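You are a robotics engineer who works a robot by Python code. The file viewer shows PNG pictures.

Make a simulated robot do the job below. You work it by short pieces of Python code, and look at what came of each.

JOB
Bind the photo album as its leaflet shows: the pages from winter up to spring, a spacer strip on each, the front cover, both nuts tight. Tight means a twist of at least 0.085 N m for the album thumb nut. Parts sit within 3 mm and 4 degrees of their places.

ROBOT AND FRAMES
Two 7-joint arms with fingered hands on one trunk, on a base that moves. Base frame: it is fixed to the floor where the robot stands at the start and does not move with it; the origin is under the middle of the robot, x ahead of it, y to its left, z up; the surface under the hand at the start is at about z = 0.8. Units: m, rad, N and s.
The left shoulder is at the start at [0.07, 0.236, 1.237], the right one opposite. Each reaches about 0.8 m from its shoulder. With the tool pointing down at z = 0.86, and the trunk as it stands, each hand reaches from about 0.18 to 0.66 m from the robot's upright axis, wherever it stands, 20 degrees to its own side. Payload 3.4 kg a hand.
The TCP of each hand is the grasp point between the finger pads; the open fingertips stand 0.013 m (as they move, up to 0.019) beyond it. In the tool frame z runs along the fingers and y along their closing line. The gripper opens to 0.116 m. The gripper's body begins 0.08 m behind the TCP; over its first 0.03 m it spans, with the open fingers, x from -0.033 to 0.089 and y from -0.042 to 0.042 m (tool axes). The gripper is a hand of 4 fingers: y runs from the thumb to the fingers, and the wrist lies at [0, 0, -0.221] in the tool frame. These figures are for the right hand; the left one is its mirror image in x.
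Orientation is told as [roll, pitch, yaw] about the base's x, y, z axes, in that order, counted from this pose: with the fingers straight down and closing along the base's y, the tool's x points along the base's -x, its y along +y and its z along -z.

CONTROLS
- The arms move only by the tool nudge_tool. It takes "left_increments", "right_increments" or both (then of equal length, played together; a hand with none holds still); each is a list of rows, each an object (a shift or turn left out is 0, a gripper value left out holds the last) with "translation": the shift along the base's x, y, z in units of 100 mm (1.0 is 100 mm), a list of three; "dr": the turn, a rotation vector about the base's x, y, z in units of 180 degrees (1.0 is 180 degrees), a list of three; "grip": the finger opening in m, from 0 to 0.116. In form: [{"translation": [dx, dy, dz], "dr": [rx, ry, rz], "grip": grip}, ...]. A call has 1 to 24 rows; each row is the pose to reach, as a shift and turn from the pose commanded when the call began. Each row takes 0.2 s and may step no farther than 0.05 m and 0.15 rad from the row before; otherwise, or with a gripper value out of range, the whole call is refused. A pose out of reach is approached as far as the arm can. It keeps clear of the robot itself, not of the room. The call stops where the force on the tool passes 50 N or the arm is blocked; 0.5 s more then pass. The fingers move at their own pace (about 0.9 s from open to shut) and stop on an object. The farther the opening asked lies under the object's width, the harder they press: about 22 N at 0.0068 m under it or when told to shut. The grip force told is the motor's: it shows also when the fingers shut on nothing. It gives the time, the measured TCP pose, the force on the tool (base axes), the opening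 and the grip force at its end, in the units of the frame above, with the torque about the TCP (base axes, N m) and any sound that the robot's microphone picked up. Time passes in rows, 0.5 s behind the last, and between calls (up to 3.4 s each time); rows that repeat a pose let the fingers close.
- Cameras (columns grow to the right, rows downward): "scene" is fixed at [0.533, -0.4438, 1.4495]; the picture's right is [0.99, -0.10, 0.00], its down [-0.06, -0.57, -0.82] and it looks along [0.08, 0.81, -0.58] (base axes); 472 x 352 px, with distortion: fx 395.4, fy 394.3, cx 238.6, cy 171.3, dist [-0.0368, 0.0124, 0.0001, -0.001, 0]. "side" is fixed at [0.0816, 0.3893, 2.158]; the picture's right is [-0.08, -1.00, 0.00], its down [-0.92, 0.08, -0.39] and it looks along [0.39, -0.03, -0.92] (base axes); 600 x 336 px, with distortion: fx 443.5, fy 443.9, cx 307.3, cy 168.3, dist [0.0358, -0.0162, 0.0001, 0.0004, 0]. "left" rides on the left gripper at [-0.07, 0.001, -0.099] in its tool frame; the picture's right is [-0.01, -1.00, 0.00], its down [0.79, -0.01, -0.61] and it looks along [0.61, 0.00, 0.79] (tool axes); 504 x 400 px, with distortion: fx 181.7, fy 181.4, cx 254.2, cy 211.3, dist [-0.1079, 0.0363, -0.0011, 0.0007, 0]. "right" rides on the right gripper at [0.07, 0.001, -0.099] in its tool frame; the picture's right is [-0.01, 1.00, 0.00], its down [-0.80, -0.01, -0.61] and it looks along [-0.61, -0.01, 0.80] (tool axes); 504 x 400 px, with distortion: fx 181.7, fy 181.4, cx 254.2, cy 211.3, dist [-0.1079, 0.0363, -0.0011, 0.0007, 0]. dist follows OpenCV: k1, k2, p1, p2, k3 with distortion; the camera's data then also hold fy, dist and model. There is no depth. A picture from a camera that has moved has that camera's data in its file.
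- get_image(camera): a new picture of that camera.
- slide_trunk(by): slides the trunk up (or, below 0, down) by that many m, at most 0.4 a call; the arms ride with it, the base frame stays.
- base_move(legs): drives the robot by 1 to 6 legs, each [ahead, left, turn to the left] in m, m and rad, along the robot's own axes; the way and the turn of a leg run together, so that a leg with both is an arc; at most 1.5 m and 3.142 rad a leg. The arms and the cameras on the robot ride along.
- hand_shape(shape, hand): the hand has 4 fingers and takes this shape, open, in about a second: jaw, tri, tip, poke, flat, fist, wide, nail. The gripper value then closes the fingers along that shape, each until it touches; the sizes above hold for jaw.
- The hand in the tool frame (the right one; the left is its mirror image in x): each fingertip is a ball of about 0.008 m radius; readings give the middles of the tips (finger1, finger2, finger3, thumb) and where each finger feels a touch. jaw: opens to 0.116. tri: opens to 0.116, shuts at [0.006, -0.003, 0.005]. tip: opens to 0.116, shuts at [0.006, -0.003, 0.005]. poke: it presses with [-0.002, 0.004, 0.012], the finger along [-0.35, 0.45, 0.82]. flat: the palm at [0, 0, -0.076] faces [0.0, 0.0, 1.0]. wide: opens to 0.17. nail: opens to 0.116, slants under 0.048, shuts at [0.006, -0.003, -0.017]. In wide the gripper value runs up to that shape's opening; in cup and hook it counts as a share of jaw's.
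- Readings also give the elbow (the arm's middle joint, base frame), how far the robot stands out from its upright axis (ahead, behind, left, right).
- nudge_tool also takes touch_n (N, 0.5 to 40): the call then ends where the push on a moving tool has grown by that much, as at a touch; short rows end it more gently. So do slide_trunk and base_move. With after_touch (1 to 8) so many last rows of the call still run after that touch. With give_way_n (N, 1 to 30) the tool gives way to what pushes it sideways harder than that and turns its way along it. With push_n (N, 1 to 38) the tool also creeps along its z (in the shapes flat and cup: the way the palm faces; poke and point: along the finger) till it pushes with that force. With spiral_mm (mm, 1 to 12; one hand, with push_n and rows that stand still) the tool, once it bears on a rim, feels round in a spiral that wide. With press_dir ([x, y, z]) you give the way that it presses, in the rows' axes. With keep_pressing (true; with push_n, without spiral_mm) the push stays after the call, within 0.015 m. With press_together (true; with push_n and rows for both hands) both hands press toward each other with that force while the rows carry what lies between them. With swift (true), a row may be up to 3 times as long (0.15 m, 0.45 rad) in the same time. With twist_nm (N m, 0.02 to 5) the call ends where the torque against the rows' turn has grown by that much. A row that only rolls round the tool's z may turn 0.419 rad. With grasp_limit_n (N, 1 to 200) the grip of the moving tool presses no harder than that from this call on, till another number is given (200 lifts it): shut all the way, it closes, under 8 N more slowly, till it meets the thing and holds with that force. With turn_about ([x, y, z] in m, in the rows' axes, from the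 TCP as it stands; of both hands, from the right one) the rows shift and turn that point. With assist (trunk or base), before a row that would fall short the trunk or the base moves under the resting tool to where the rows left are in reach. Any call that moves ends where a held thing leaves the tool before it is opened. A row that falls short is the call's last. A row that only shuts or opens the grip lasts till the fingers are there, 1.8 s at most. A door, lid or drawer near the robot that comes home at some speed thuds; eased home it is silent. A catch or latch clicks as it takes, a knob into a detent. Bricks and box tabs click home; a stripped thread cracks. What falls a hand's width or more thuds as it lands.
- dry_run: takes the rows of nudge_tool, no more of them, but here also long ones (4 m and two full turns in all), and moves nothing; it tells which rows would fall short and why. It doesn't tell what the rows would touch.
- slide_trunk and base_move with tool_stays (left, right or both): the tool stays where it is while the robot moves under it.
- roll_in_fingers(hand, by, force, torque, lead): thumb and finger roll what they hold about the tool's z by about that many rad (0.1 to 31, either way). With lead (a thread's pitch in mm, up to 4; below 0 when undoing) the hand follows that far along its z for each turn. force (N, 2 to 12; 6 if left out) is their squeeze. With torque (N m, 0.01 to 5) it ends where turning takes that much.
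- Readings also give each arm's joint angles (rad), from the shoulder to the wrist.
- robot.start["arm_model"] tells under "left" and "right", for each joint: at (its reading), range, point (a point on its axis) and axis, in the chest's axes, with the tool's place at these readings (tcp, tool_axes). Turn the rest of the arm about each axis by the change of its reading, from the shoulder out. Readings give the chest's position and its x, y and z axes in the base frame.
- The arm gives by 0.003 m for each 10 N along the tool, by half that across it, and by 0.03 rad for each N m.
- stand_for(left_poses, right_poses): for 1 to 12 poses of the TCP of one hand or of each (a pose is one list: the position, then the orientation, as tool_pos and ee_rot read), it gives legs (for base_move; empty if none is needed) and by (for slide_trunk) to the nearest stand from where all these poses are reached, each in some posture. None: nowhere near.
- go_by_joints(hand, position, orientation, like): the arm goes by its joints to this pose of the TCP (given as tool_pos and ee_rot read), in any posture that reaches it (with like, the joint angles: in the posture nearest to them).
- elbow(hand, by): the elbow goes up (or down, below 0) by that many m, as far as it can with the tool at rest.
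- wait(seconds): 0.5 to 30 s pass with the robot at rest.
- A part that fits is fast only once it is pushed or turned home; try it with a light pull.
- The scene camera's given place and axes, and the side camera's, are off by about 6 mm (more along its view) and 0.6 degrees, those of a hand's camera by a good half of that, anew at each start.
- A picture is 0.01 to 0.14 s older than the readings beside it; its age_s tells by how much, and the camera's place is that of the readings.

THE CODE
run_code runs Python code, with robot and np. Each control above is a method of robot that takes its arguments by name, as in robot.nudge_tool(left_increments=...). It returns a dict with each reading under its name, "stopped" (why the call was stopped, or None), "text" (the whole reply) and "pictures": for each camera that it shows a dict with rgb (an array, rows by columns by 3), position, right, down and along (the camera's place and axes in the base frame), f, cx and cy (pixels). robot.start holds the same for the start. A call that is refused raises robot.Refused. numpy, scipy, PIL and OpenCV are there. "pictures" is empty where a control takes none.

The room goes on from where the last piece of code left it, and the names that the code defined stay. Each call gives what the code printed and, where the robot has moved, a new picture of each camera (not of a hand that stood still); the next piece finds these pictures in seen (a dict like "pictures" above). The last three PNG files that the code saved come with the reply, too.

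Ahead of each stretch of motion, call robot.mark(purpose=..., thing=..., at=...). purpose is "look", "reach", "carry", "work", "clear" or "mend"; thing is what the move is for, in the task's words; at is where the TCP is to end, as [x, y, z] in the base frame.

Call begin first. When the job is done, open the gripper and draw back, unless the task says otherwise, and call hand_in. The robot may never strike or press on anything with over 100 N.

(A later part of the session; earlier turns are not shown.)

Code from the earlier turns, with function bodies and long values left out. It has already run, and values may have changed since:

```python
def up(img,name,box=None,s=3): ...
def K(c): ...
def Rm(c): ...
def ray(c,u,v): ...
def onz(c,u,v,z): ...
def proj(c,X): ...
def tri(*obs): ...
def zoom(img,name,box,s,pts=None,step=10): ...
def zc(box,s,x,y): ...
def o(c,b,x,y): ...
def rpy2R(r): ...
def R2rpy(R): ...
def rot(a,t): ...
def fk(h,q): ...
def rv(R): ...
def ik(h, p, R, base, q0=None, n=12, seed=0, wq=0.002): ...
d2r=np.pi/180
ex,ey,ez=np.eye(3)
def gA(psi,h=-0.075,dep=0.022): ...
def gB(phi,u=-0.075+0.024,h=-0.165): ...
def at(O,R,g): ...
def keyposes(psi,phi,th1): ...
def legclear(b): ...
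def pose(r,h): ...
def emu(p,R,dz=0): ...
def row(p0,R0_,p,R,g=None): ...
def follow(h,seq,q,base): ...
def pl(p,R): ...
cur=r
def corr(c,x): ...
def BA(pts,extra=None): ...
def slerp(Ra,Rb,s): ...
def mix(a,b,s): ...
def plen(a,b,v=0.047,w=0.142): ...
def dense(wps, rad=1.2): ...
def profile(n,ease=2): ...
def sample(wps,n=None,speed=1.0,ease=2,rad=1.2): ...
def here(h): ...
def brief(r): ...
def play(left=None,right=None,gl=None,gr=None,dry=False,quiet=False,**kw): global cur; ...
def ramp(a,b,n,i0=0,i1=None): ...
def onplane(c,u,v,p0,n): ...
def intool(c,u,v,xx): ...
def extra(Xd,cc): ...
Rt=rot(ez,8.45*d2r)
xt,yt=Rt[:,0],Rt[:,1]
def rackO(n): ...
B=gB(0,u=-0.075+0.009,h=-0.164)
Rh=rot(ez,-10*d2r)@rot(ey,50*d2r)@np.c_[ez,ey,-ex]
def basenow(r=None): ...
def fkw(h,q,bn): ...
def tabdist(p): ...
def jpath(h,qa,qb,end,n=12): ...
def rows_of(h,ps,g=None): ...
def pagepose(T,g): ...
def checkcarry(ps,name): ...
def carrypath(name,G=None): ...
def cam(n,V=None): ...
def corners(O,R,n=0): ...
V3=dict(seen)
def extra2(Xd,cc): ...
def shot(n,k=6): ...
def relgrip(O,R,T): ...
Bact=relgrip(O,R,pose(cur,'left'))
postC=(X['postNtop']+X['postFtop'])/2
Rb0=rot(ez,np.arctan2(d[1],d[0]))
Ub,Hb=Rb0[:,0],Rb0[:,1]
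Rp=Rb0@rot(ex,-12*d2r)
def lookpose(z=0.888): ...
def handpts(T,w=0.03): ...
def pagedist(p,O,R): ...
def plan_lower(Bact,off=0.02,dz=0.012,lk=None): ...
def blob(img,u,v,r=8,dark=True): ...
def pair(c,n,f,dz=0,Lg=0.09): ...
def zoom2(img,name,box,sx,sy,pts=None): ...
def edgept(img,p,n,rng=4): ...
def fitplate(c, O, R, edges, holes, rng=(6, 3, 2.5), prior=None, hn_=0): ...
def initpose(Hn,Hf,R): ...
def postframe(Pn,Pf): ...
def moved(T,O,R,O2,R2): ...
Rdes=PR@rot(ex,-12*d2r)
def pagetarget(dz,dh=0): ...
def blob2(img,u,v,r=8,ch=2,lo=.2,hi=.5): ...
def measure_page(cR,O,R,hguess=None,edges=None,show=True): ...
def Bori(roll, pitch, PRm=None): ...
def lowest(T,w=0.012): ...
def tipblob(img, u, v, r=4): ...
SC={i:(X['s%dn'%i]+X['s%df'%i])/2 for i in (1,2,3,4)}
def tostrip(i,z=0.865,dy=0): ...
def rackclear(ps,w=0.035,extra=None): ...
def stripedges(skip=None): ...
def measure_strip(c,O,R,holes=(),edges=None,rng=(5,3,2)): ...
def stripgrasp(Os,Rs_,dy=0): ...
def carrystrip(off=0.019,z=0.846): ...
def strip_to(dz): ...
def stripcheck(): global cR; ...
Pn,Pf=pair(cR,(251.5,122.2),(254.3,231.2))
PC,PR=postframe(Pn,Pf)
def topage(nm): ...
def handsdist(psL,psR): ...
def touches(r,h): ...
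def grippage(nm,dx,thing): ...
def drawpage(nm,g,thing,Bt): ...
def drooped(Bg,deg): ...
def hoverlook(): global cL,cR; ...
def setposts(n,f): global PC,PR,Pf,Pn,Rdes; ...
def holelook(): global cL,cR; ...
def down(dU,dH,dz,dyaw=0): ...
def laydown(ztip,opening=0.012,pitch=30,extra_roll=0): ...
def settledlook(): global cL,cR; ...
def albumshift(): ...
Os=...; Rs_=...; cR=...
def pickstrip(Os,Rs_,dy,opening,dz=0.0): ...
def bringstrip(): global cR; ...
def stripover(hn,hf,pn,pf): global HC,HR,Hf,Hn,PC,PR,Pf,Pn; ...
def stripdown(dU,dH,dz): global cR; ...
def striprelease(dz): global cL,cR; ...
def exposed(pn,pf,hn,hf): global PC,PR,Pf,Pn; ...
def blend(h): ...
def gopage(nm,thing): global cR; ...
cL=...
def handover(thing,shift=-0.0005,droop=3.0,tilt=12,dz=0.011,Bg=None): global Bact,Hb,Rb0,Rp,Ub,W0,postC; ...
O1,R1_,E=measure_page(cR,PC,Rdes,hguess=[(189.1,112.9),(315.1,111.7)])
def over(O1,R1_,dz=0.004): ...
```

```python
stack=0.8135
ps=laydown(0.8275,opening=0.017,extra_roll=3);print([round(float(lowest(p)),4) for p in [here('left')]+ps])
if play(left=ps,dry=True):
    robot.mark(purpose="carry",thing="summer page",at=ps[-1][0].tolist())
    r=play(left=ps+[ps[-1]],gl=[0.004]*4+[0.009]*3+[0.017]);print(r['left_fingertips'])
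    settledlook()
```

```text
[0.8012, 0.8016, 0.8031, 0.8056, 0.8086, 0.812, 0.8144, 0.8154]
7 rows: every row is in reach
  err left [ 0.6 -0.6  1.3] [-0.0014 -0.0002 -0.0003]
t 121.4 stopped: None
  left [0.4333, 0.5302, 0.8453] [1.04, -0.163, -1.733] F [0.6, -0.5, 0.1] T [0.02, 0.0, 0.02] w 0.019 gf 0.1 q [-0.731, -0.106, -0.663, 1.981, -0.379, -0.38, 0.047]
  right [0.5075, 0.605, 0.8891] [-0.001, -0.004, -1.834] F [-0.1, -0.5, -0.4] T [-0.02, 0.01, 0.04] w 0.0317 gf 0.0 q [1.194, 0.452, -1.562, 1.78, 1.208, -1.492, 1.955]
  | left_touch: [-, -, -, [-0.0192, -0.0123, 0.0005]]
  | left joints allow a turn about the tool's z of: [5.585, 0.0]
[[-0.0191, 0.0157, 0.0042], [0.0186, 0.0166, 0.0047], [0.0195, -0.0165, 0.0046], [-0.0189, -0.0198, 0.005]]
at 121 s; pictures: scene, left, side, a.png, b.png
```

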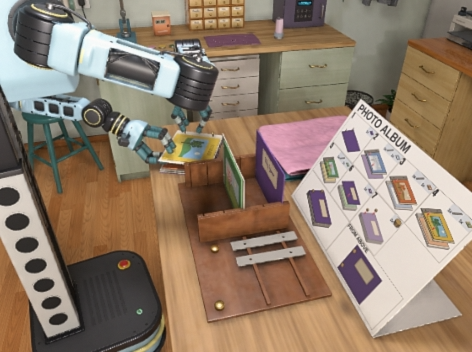

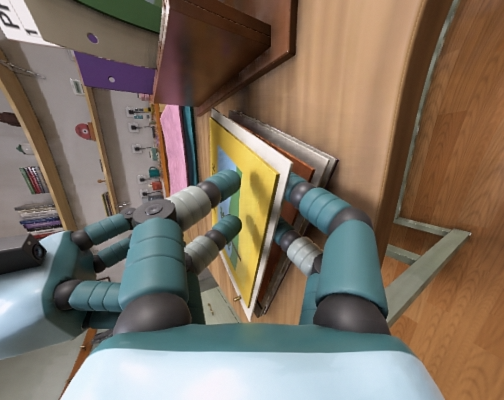

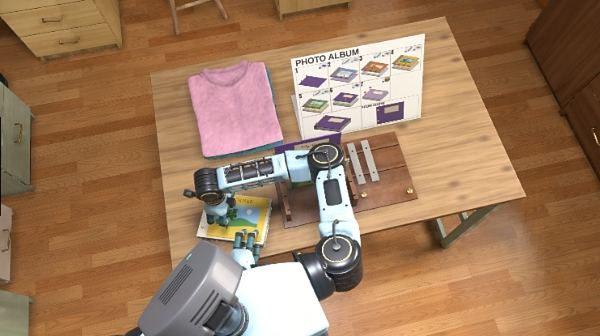

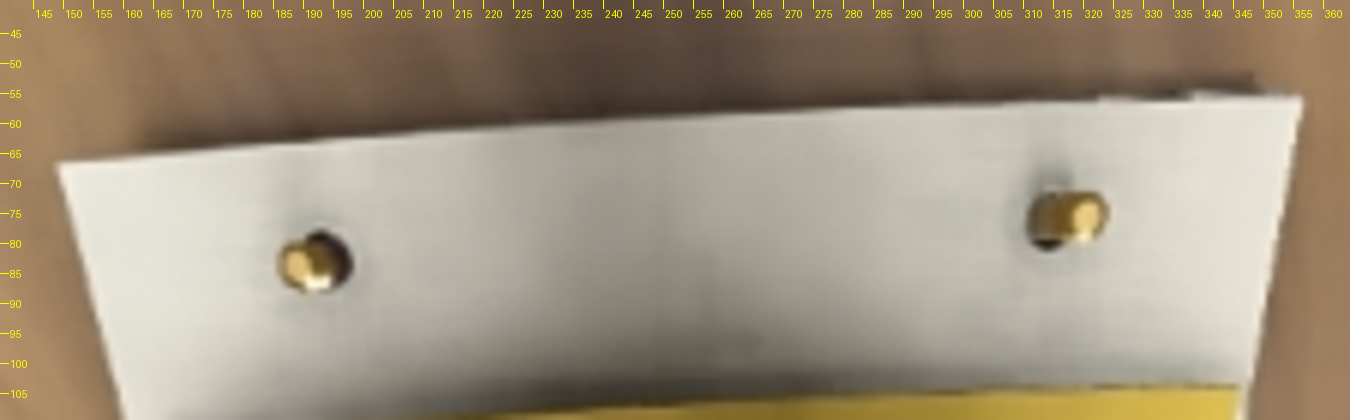

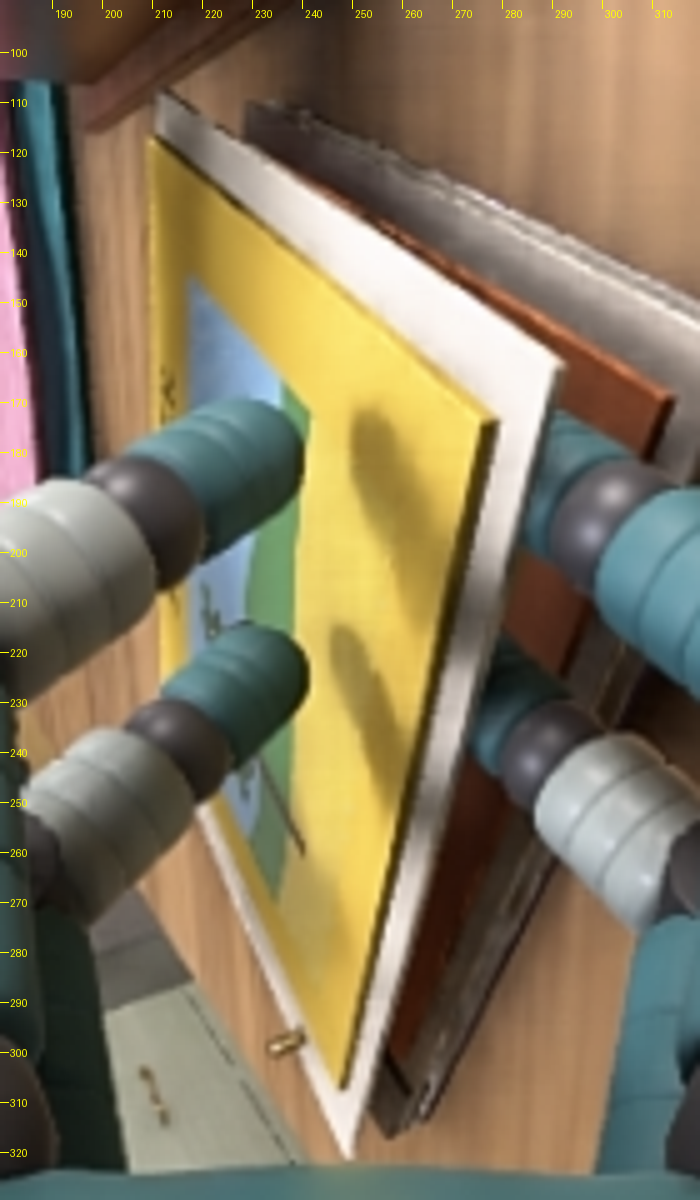

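```python
a=here('left');b=(a[0]-0.042*PR[:,0]+0.0*ez,a[1])
ps=[mix(a,b,s) for s in (0.15,0.45,0.8,1)]
if play(left=ps,dry=True):
    robot.mark(purpose="clear",thing="summer page",at=b[0].tolist())
    r=play(left=ps);settledlook()
```

```text
4 rows: every row is in reach
  err left [ 0.8 -0.6  1.8] [ 0.0004 -0.0015 -0.0001]
t 122.6 stopped: None
  left [0.3929, 0.5408, 0.8458] [1.041, -0.161, -1.733] F [-0.1, -0.4, 0.0] T [0.0, 0.01, 0.02] w 0.0182 gf 0.0 q [-0.857, -0.019, -0.651, 2.07, -0.382, -0.312, 0.056]
  right [0.5077, 0.6052, 0.8889] [-0.001, -0.004, -1.834] F [-0.9, -0.2, 0.1] T [0.01, 0.01, -0.01] w 0.0317 gf 0.0 q [1.194, 0.452, -1.562, 1.778, 1.208, -1.492, 1.953]
  | left joints allow a turn about the tool's z of: [5.411, -0.524]
at 123 s; pictures: scene, left, side, a.png, b.png
```

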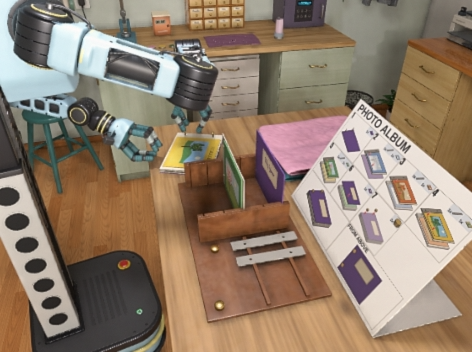

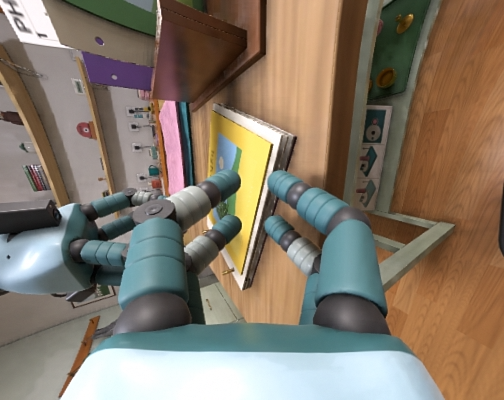

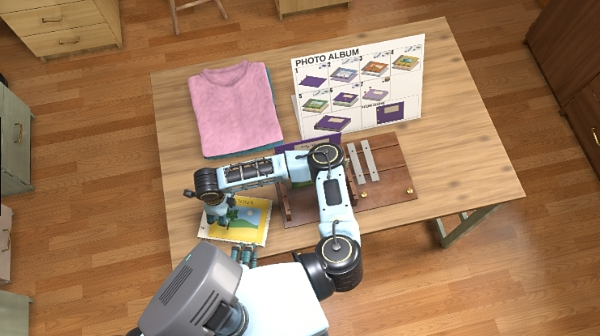

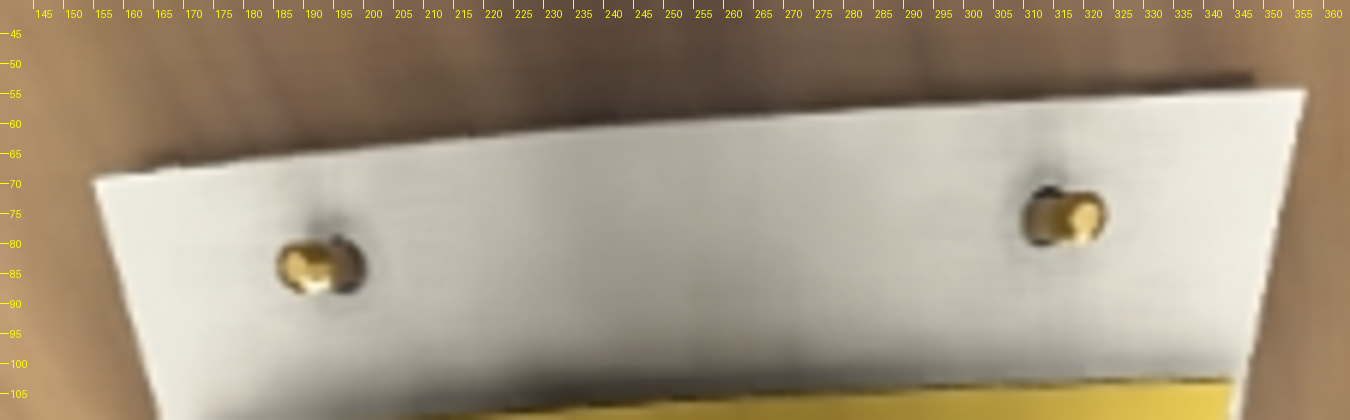

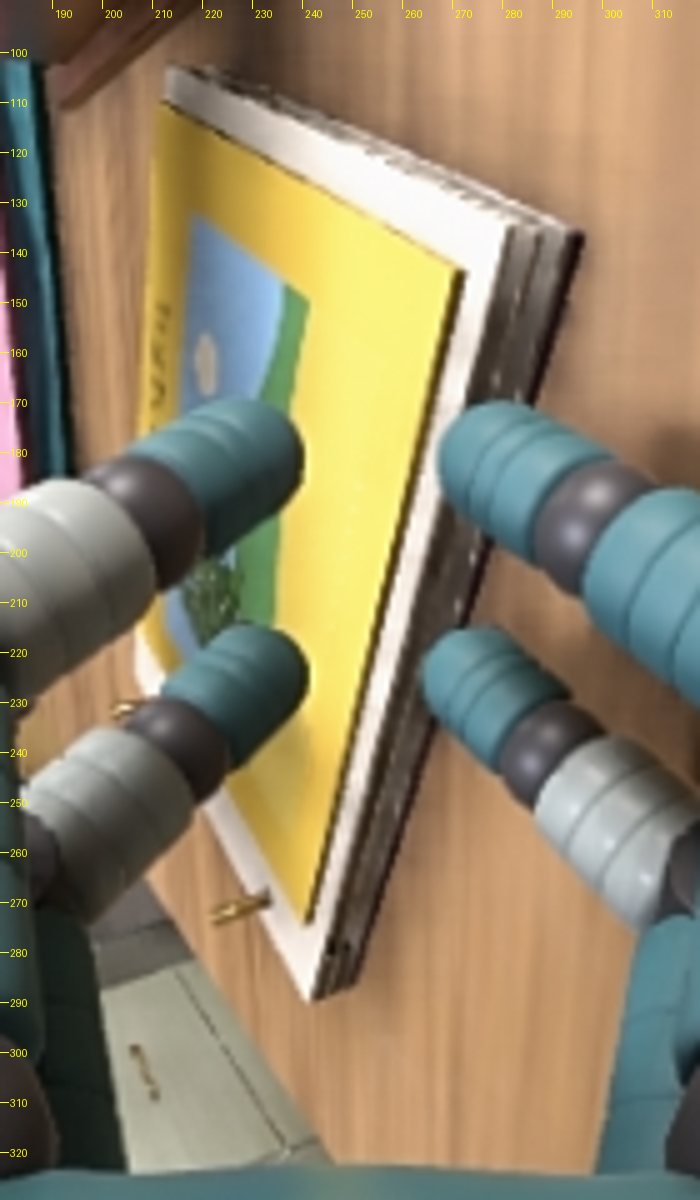

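```python
setposts((188.8,83.8),(320.2,75.5));albumshift();Pn[2]=Pf[2]=PC[2]=0.833
def gostrip(i,dy,op,z=0.855):
    global cR,Os,Rs_
    ps=sample(tostrip(i,z=z,dy=dy));cl=rackclear([here('right')]+ps,op);print(len(ps),cl)
    if play(right=ps,dry=True) and cl>0.012:
        robot.mark(purpose="reach",thing="spacer strip",at=(SC[i]+0.003*ez).tolist())
        r=play(right=ps,gr=op)
        cR=shot('right',8)
        Os,Rs_,E=measure_strip(cR,SC[i],Rt)
        pT,RT=pose(cur,'right');print('in tool',((Os-pT)@RT).round(4),r['right_fingertips'])
        zoom(cR['rgb'],'a.png',(205,55,385,260),5,pts=E)
gostrip(2,0,0.032)
```

```text
posts [0.4802 0.6807 0.8336] [0.568  0.6609 0.8336] -12.71
album centre shift mm [-21.   -9.4] turn -4.6
18 0.024536215969320797
18 rows: every row is in reach
  err right [-2.1  0.5 -1.1] [-0.0023  0.0017 -0.0015]
t 127.7 stopped: None
  left [0.3918, 0.5409, 0.8452] [1.042, -0.161, -1.733] F [-0.5, -0.5, 0.1] T [0.02, 0.01, 0.0] w 0.0182 gf 0.0 q [-0.855, -0.016, -0.648, 2.063, -0.38, -0.304, 0.059]
  right [0.665, 0.1312, 0.8539] [-0.002, 0.002, 0.146] F [0.3, 0.4, 0.1] T [0.0, -0.07, -0.01] w 0.0325 gf 0.2 q [1.005, 1.459, -1.471, 1.438, 1.567, -1.103, -1.391]
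  | right joints allow a turn about the tool's z of: [4.363, -1.571]
strip top [0.6673 0.1312 0.8178] euler [0.   0.05 7.52] rms 0.87 34
in tool [-0.0023 -0.0002  0.0361] [[0.0186, 0.0239, 0.0051], [-0.019, 0.0239, 0.004], [-0.0187, -0.024, 0.0045], [0.0194, -0.024, 0.0038]]
at 128 s; pictures: scene, right, side, a.png
```

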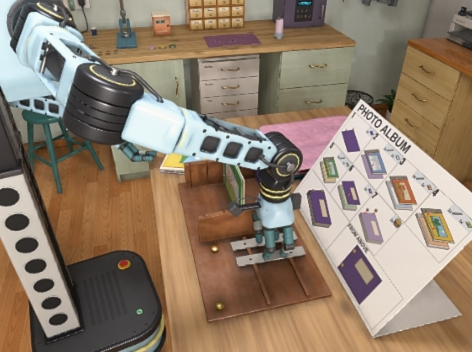

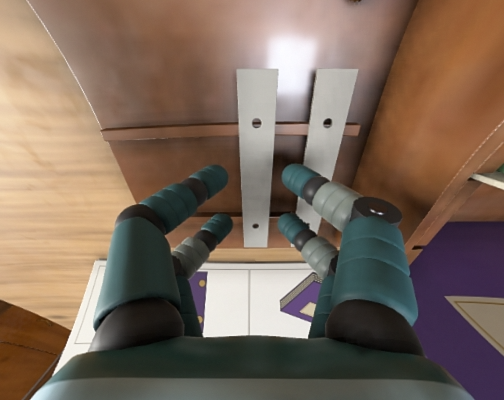

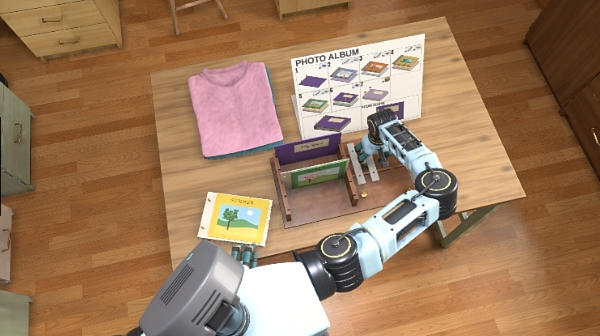

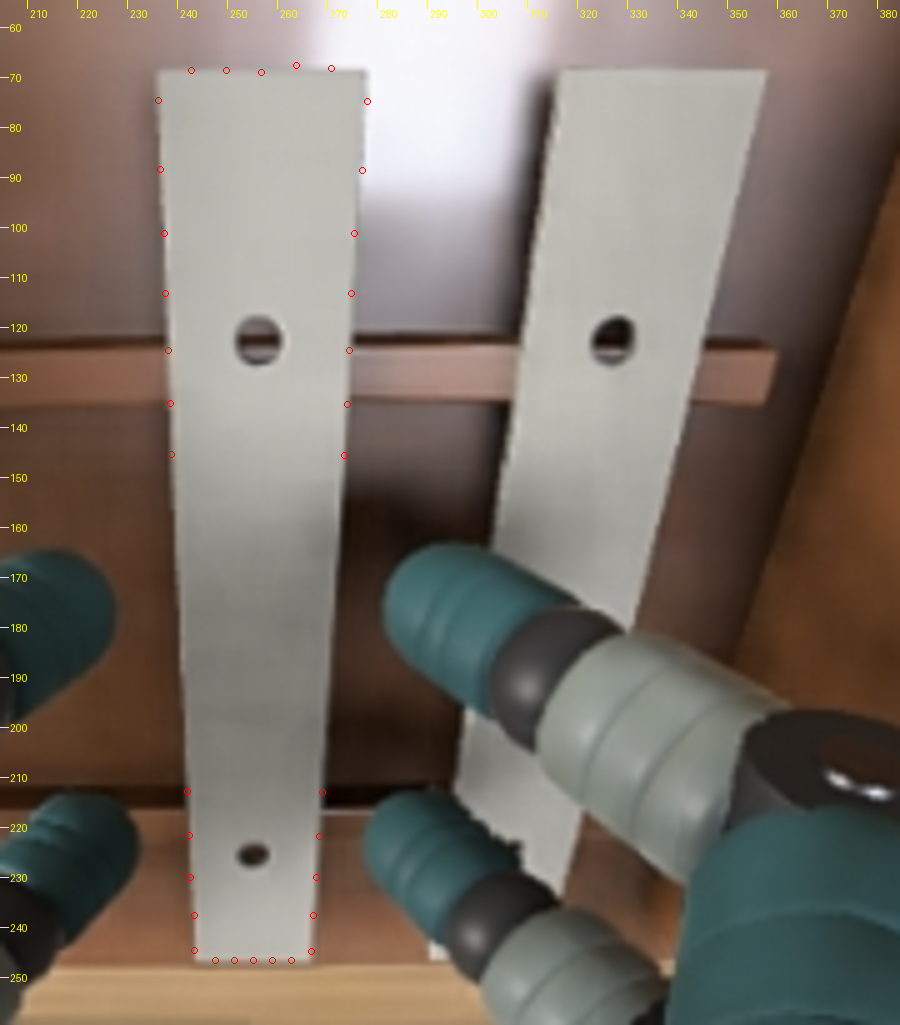

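```python
S1n,S1f=onz(cR,327.2,122.5,0.8178),onz(cR,305,224.6,0.8178);print('strip1',(S1n@yt).round(4),(S1f@yt).round(4),'strip2',(Os@yt).round(4))
print('wall foot',[(onz(cR,u,v,0.806)@yt).round(4) for u,v in [(384,87),(353,178),(415,5)]],'rail end',(onz(cR,358.5,129,0.815)@yt).round(4))
zoom(cR['rgb'],'c.png',(330,0,504,340),3)
r=pickstrip(Os,Rs_,0.0008,0.032,dz=0.001)
if touches(r,'right')==4 and r['right_gripper_force']>10 and abs(r['right_mean force'][2])<5: bringstrip()
```

```text
strip1 0.0795 0.078 strip2 0.0317
wall foot [np.float64(0.1179), np.float64(0.1166), np.float64(0.1173)] rail end 0.1038
  err right [-0.3 -0.1 -0.7] [0.001  0.0001 0.0003]
t 130.6 stopped: None
  left [0.3919, 0.5409, 0.8452] [1.042, -0.161, -1.733] F [0.2, 0.2, 0.8] T [-0.01, 0.03, 0.01] w 0.0182 gf 0.1 q [-0.855, -0.016, -0.648, 2.063, -0.38, -0.304, 0.059]
  right [0.669, 0.1314, 0.8234] [0.003, -0.002, 0.133] F [0.2, -0.2, 0.1] T [0.0, 0.02, -0.01] w 0.0236 gf 14.8 q [0.956, 1.391, -1.489, 1.353, 1.578, -1.035, -1.398]
  | left_mean force: [0.1, 0.04, -0.13]
  | right_mean force: [0.0, 0.07, -0.12]
  | right_touch: [[0.019, 0.0122, 0.0038], [-0.0193, 0.0125, 0.0024], [-0.0189, -0.0129, 0.004], [0.0195, -0.012, 0.0029]]
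  | right joints allow a turn about the tool's z of: [4.363, -1.571]
[[0.0193, 0.0173, 0.0037], [-0.0195, 0.017, 0.0027], [-0.0193, -0.0175, 0.0045], [0.0187, -0.0169, 0.003]]
20 0.027316877051349234
20 rows: every row is in reach
  err right [-0.7  0.6  0.5] [-0.0044  0.003   0.0068]
t 135.3 stopped: None
  left [0.3927, 0.5412, 0.845] [1.042, -0.164, -1.733] F [0.1, -0.5, 0.4] T [-0.02, 0.01, 0.0] w 0.0182 gf 0.1 q [-0.857, -0.019, -0.648, 2.059, -0.384, -0.302, 0.058]
  right [0.5192, 0.6528, 0.8465] [-0.005, 0.002, -0.215] F [-0.9, 0.2, -0.6] T [-0.04, 0.0, -0.02] w 0.0233 gf 14.0 q [1.101, 0.248, -1.541, 1.468, 1.126, -1.447, 0.239]
  | right_touch: [[0.0197, 0.012, 0.0045], [-0.0187, 0.0121, 0.0037], [-0.0189, -0.0114, 0.004], [0.0194, -0.0118, 0.0036]]
  | right joints allow a turn about the tool's z of: [3.316, -3.316]
at 135 s; pictures: scene, right, side, c.png, a.png, b.png
```

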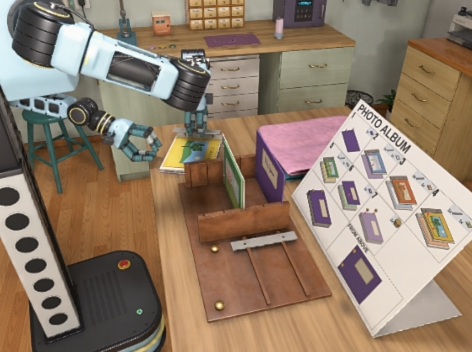

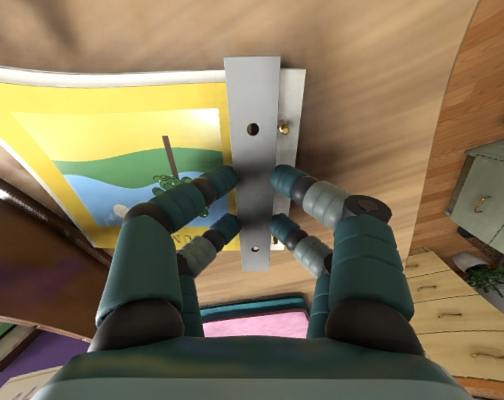

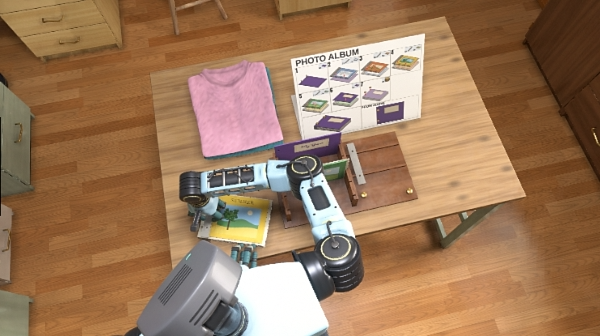

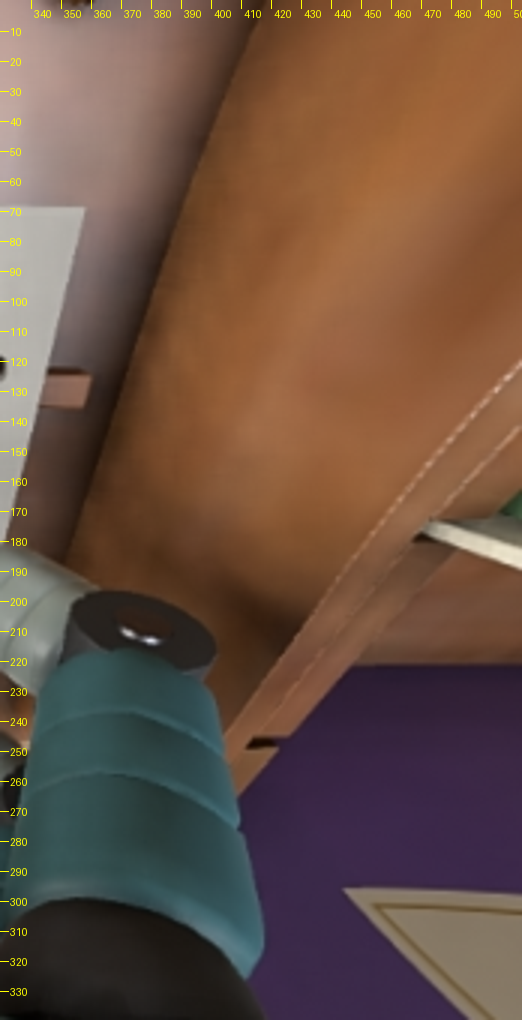

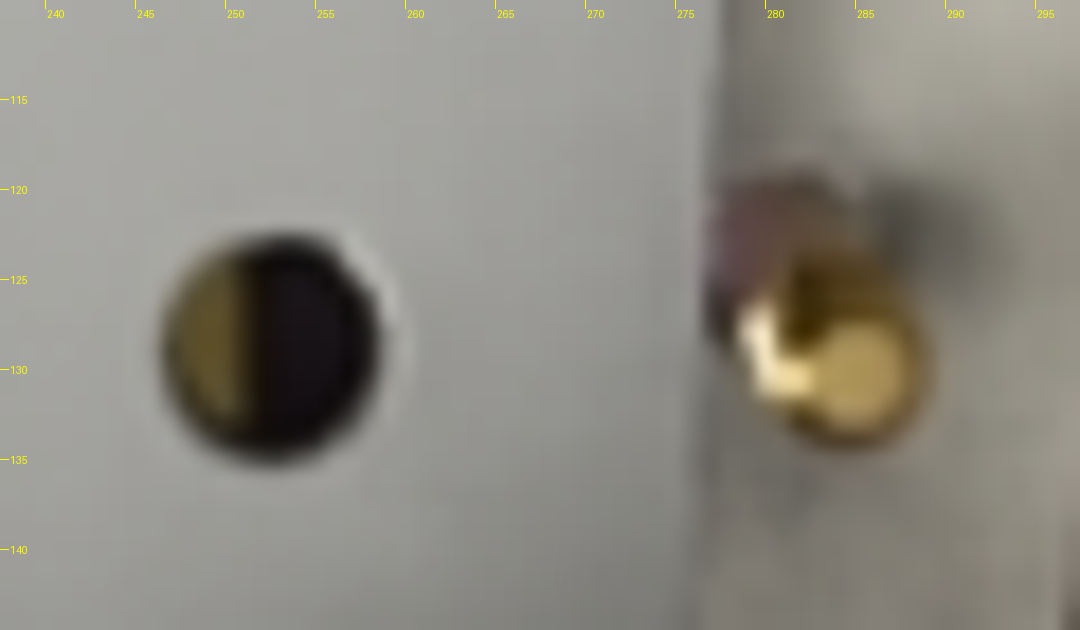

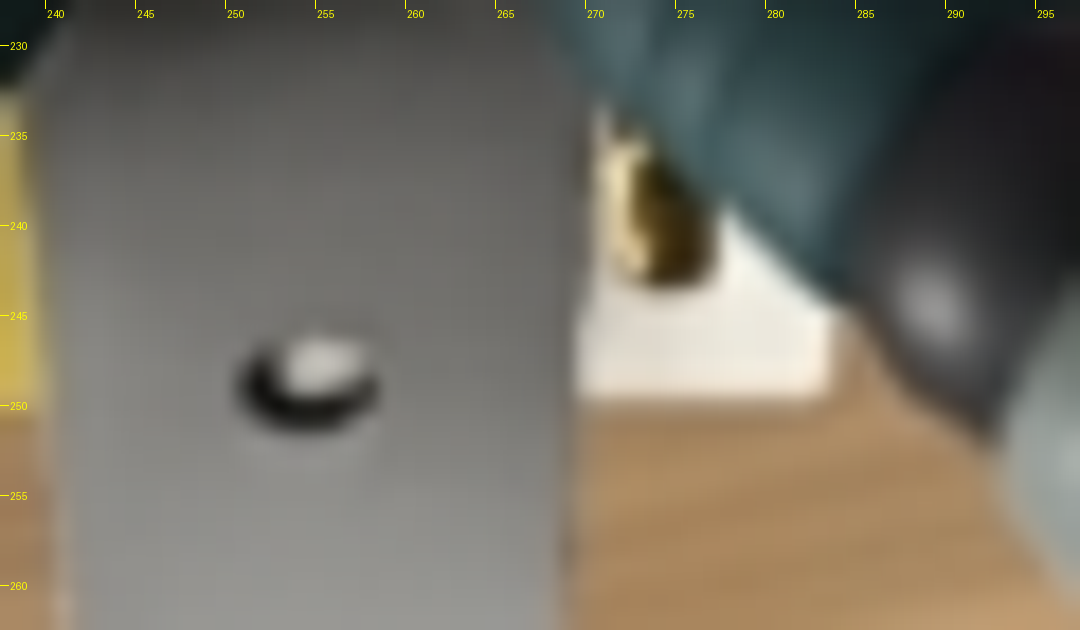

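```python
stripover((252.6,128.9),(254.6,248.7),(285.1,130.3),(274.6,242.3))
```

```text
[0.4807 0.6796 0.8332] [0.5684 0.6593 0.8332] [ -2.8 -17.9   9.6] [ -2.8 -16.9   9.6] strip in tool [0.0013 0.     0.0038]
  err right [-1.2 -1.3 -1.5] [ 0.0013 -0.0034  0.002 ]
t 137.2 stopped: None
  left [0.3928, 0.5412, 0.845] [1.042, -0.164, -1.733] F [-0.4, 0.0, 0.5] T [0.02, 0.03, 0.02] w 0.0182 gf 0.0 q [-0.857, -0.019, -0.648, 2.061, -0.384, -0.302, 0.058]
  right [0.5254, 0.6673, 0.8399] [0.002, -0.003, -0.231] F [0.9, -0.3, -0.1] T [-0.03, -0.01, 0.04] w 0.0233 gf 14.6 q [1.094, 0.188, -1.539, 1.375, 1.114, -1.426, 0.223]
  | right_touch: [[0.0193, 0.0115, 0.0036], [-0.0187, 0.0117, 0.0039], [-0.019, -0.0127, 0.0046], [0.0192, -0.0119, 0.0044]]
  | right joints allow a turn about the tool's z of: [3.316, -3.316]
ideal tip px [[250.9 126.5]]
at 137 s; pictures: scene, right, side, a.png, b.png
```

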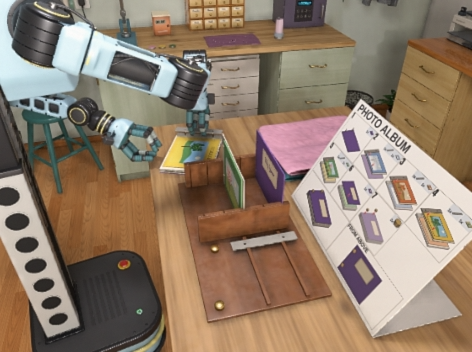

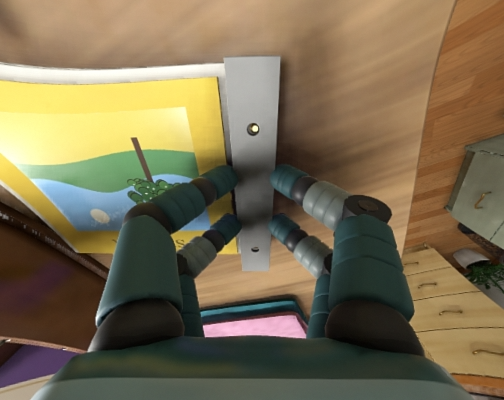

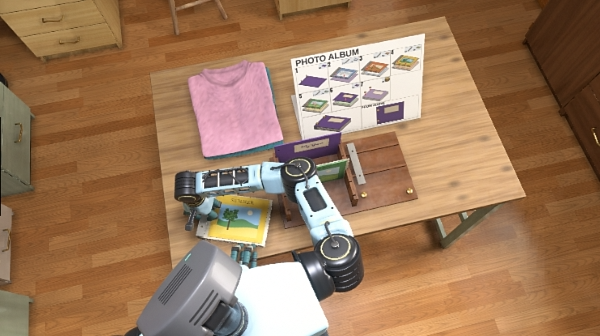

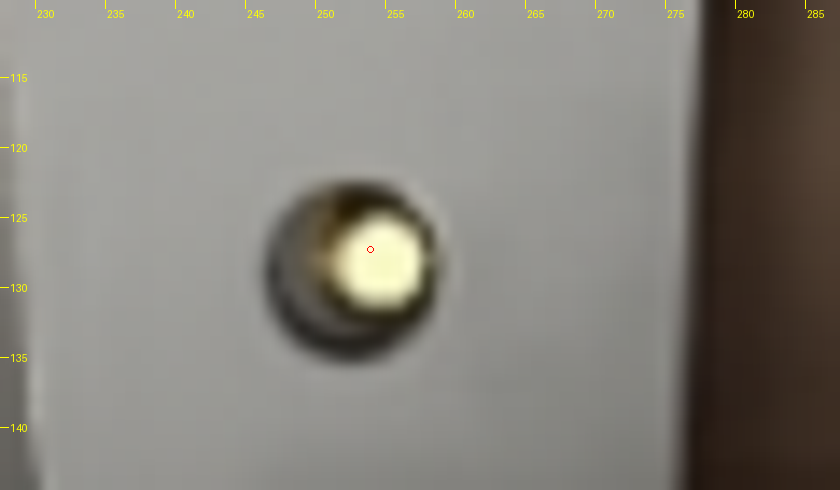

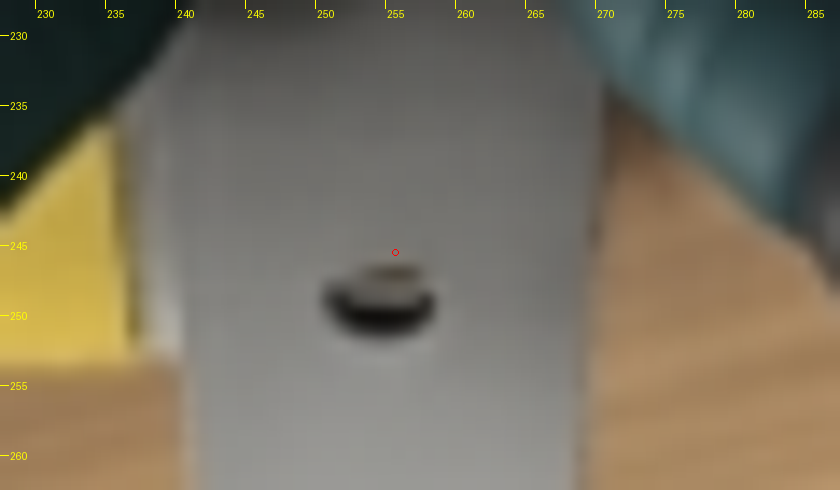

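```python
r=stripdown(0.0005,0.001,0.009)
```

```text
err right [-0.4 -0.7 -0.1] [ 0.0013 -0.0034  0.002 ]
t 138.4 stopped: None
  left [0.3927, 0.5414, 0.8451] [1.044, -0.164, -1.733] F [-0.8, 0.6, -0.2] T [0.04, 0.01, 0.01] w 0.0182 gf 0.0 q [-0.857, -0.019, -0.648, 2.059, -0.384, -0.302, 0.058]
  right [0.5269, 0.6687, 0.8323] [0.002, -0.003, -0.231] F [0.2, 0.9, 2.7] T [0.0, 0.01, 0.04] w 0.0233 gf 14.1 q [1.084, 0.183, -1.545, 1.356, 1.107, -1.412, 0.213]
  | right_touch: [[0.0191, 0.012, 0.0036], [-0.0194, 0.0117, 0.0047], [-0.0191, -0.0124, 0.0042], [0.0197, -0.0118, 0.0038]]
  | right joints allow a turn about the tool's z of: [3.316, -3.142]
at 138 s; pictures: scene, right, side, a.png, b.png
```

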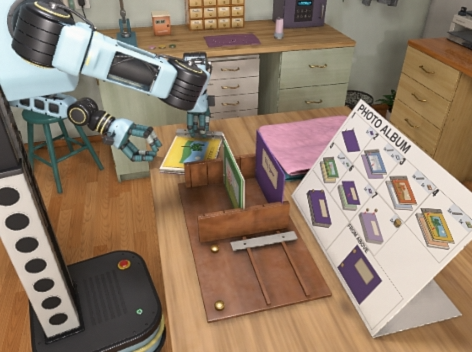

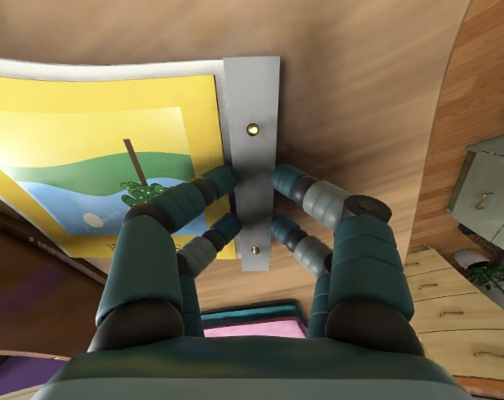

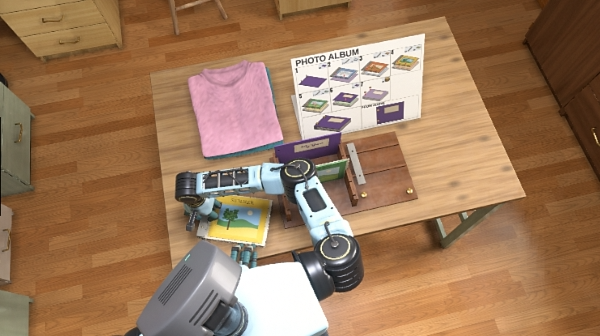

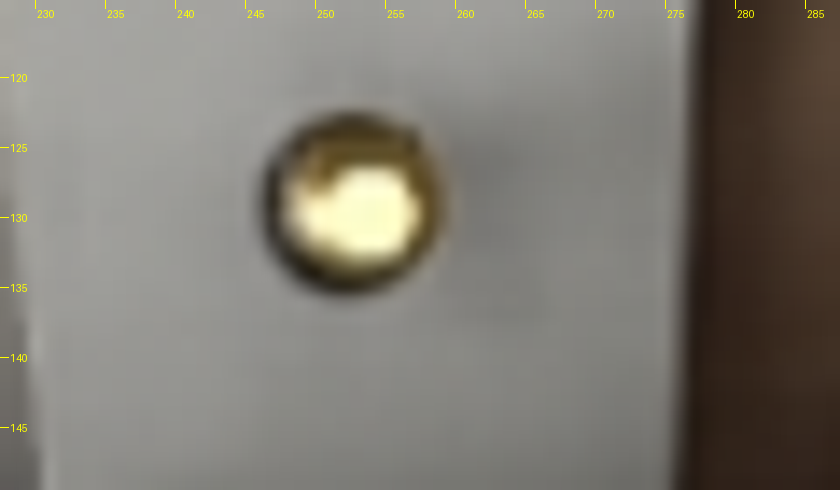

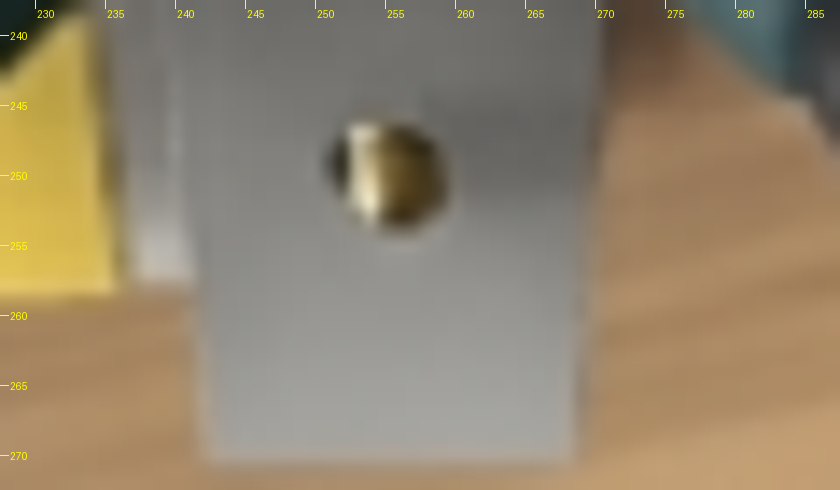

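```python
def striprelease(dz):
    global cR,cL
    a=here('right');b=(a[0]-dz*ez,a[1]);c_=(a[0]+0.03*ez,a[1])
    robot.mark(purpose="clear",thing="spacer strip",at=c_[0].tolist())
    r=play(right=[b,b,mix(b,c_,.4),c_],gr=[0.033]*4)
    cR=shot('right',8);cL=shot('left',8)
    zoom(cR['rgb'],'a.png',(195,55,305,255),6);zoom(cL['rgb'],'b.png',(195,215,285,300),12)
striprelease(-0.001)
```

```text
err right [-1.  -0.6 -0.4] [ 0.0013 -0.0034  0.002 ]
t 140.1 stopped: None
  left [0.3927, 0.5412, 0.845] [1.042, -0.164, -1.733] F [0.6, -0.7, 0.4] T [-0.01, -0.01, -0.01] w 0.0182 gf 0.1 q [-0.857, -0.019, -0.648, 2.061, -0.384, -0.302, 0.058]
  right [0.5263, 0.6688, 0.862] [0.002, -0.003, -0.231] F [-0.2, -0.6, 0.1] T [0.0, 0.02, -0.01] w 0.0323 gf 0.1 q [1.121, 0.204, -1.51, 1.421, 1.133, -1.473, 0.234]
  | right joints allow a turn about the tool's z of: [3.316, -3.316]
at 140 s; pictures: scene, right, side, a.png, b.png
```

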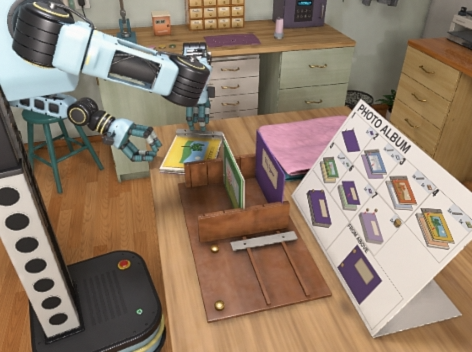

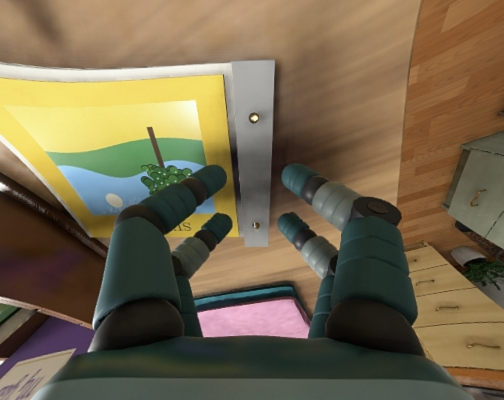

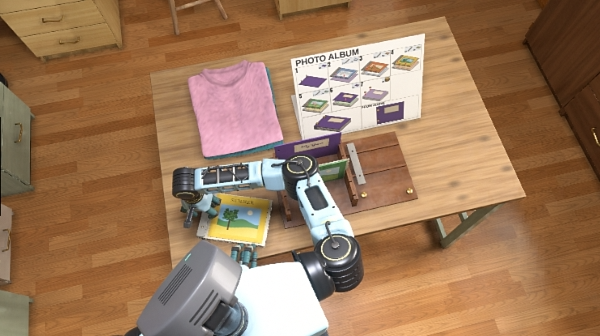

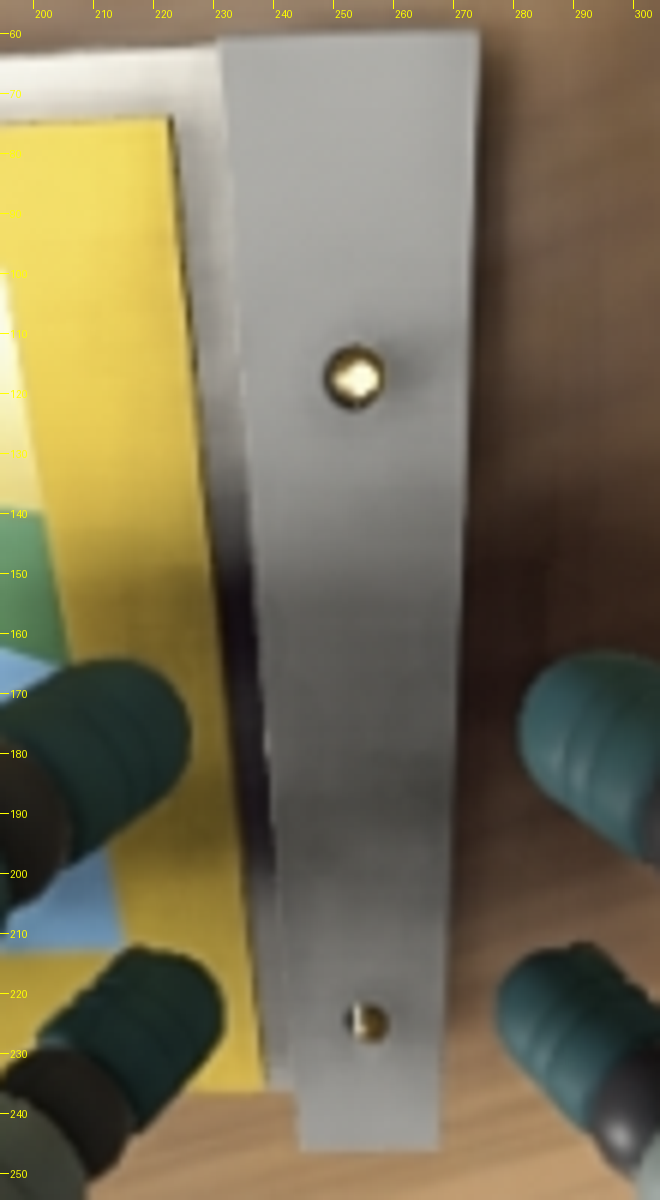

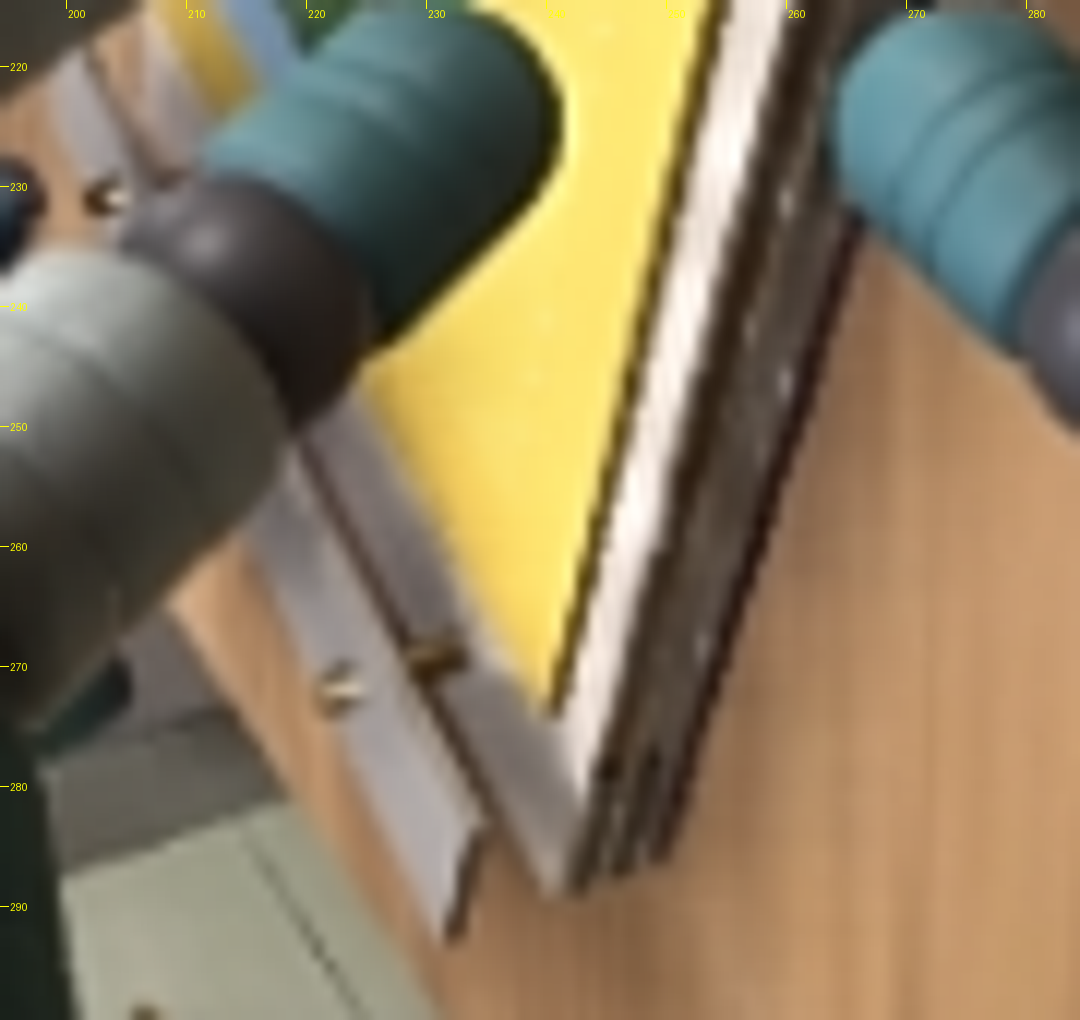

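```python
cR=shot('right',16)
zoom(cR['rgb'],'a.png',(240,105,268,130),28,step=2);zoom(cR['rgb'],'b.png',(242,212,270,237),28,step=2)
zoom(V3['left']['rgb'],'c.png',(432,305,462,328),26,step=5)
```

```text
at 140 s; pictures: a.png, b.png, c.png
```

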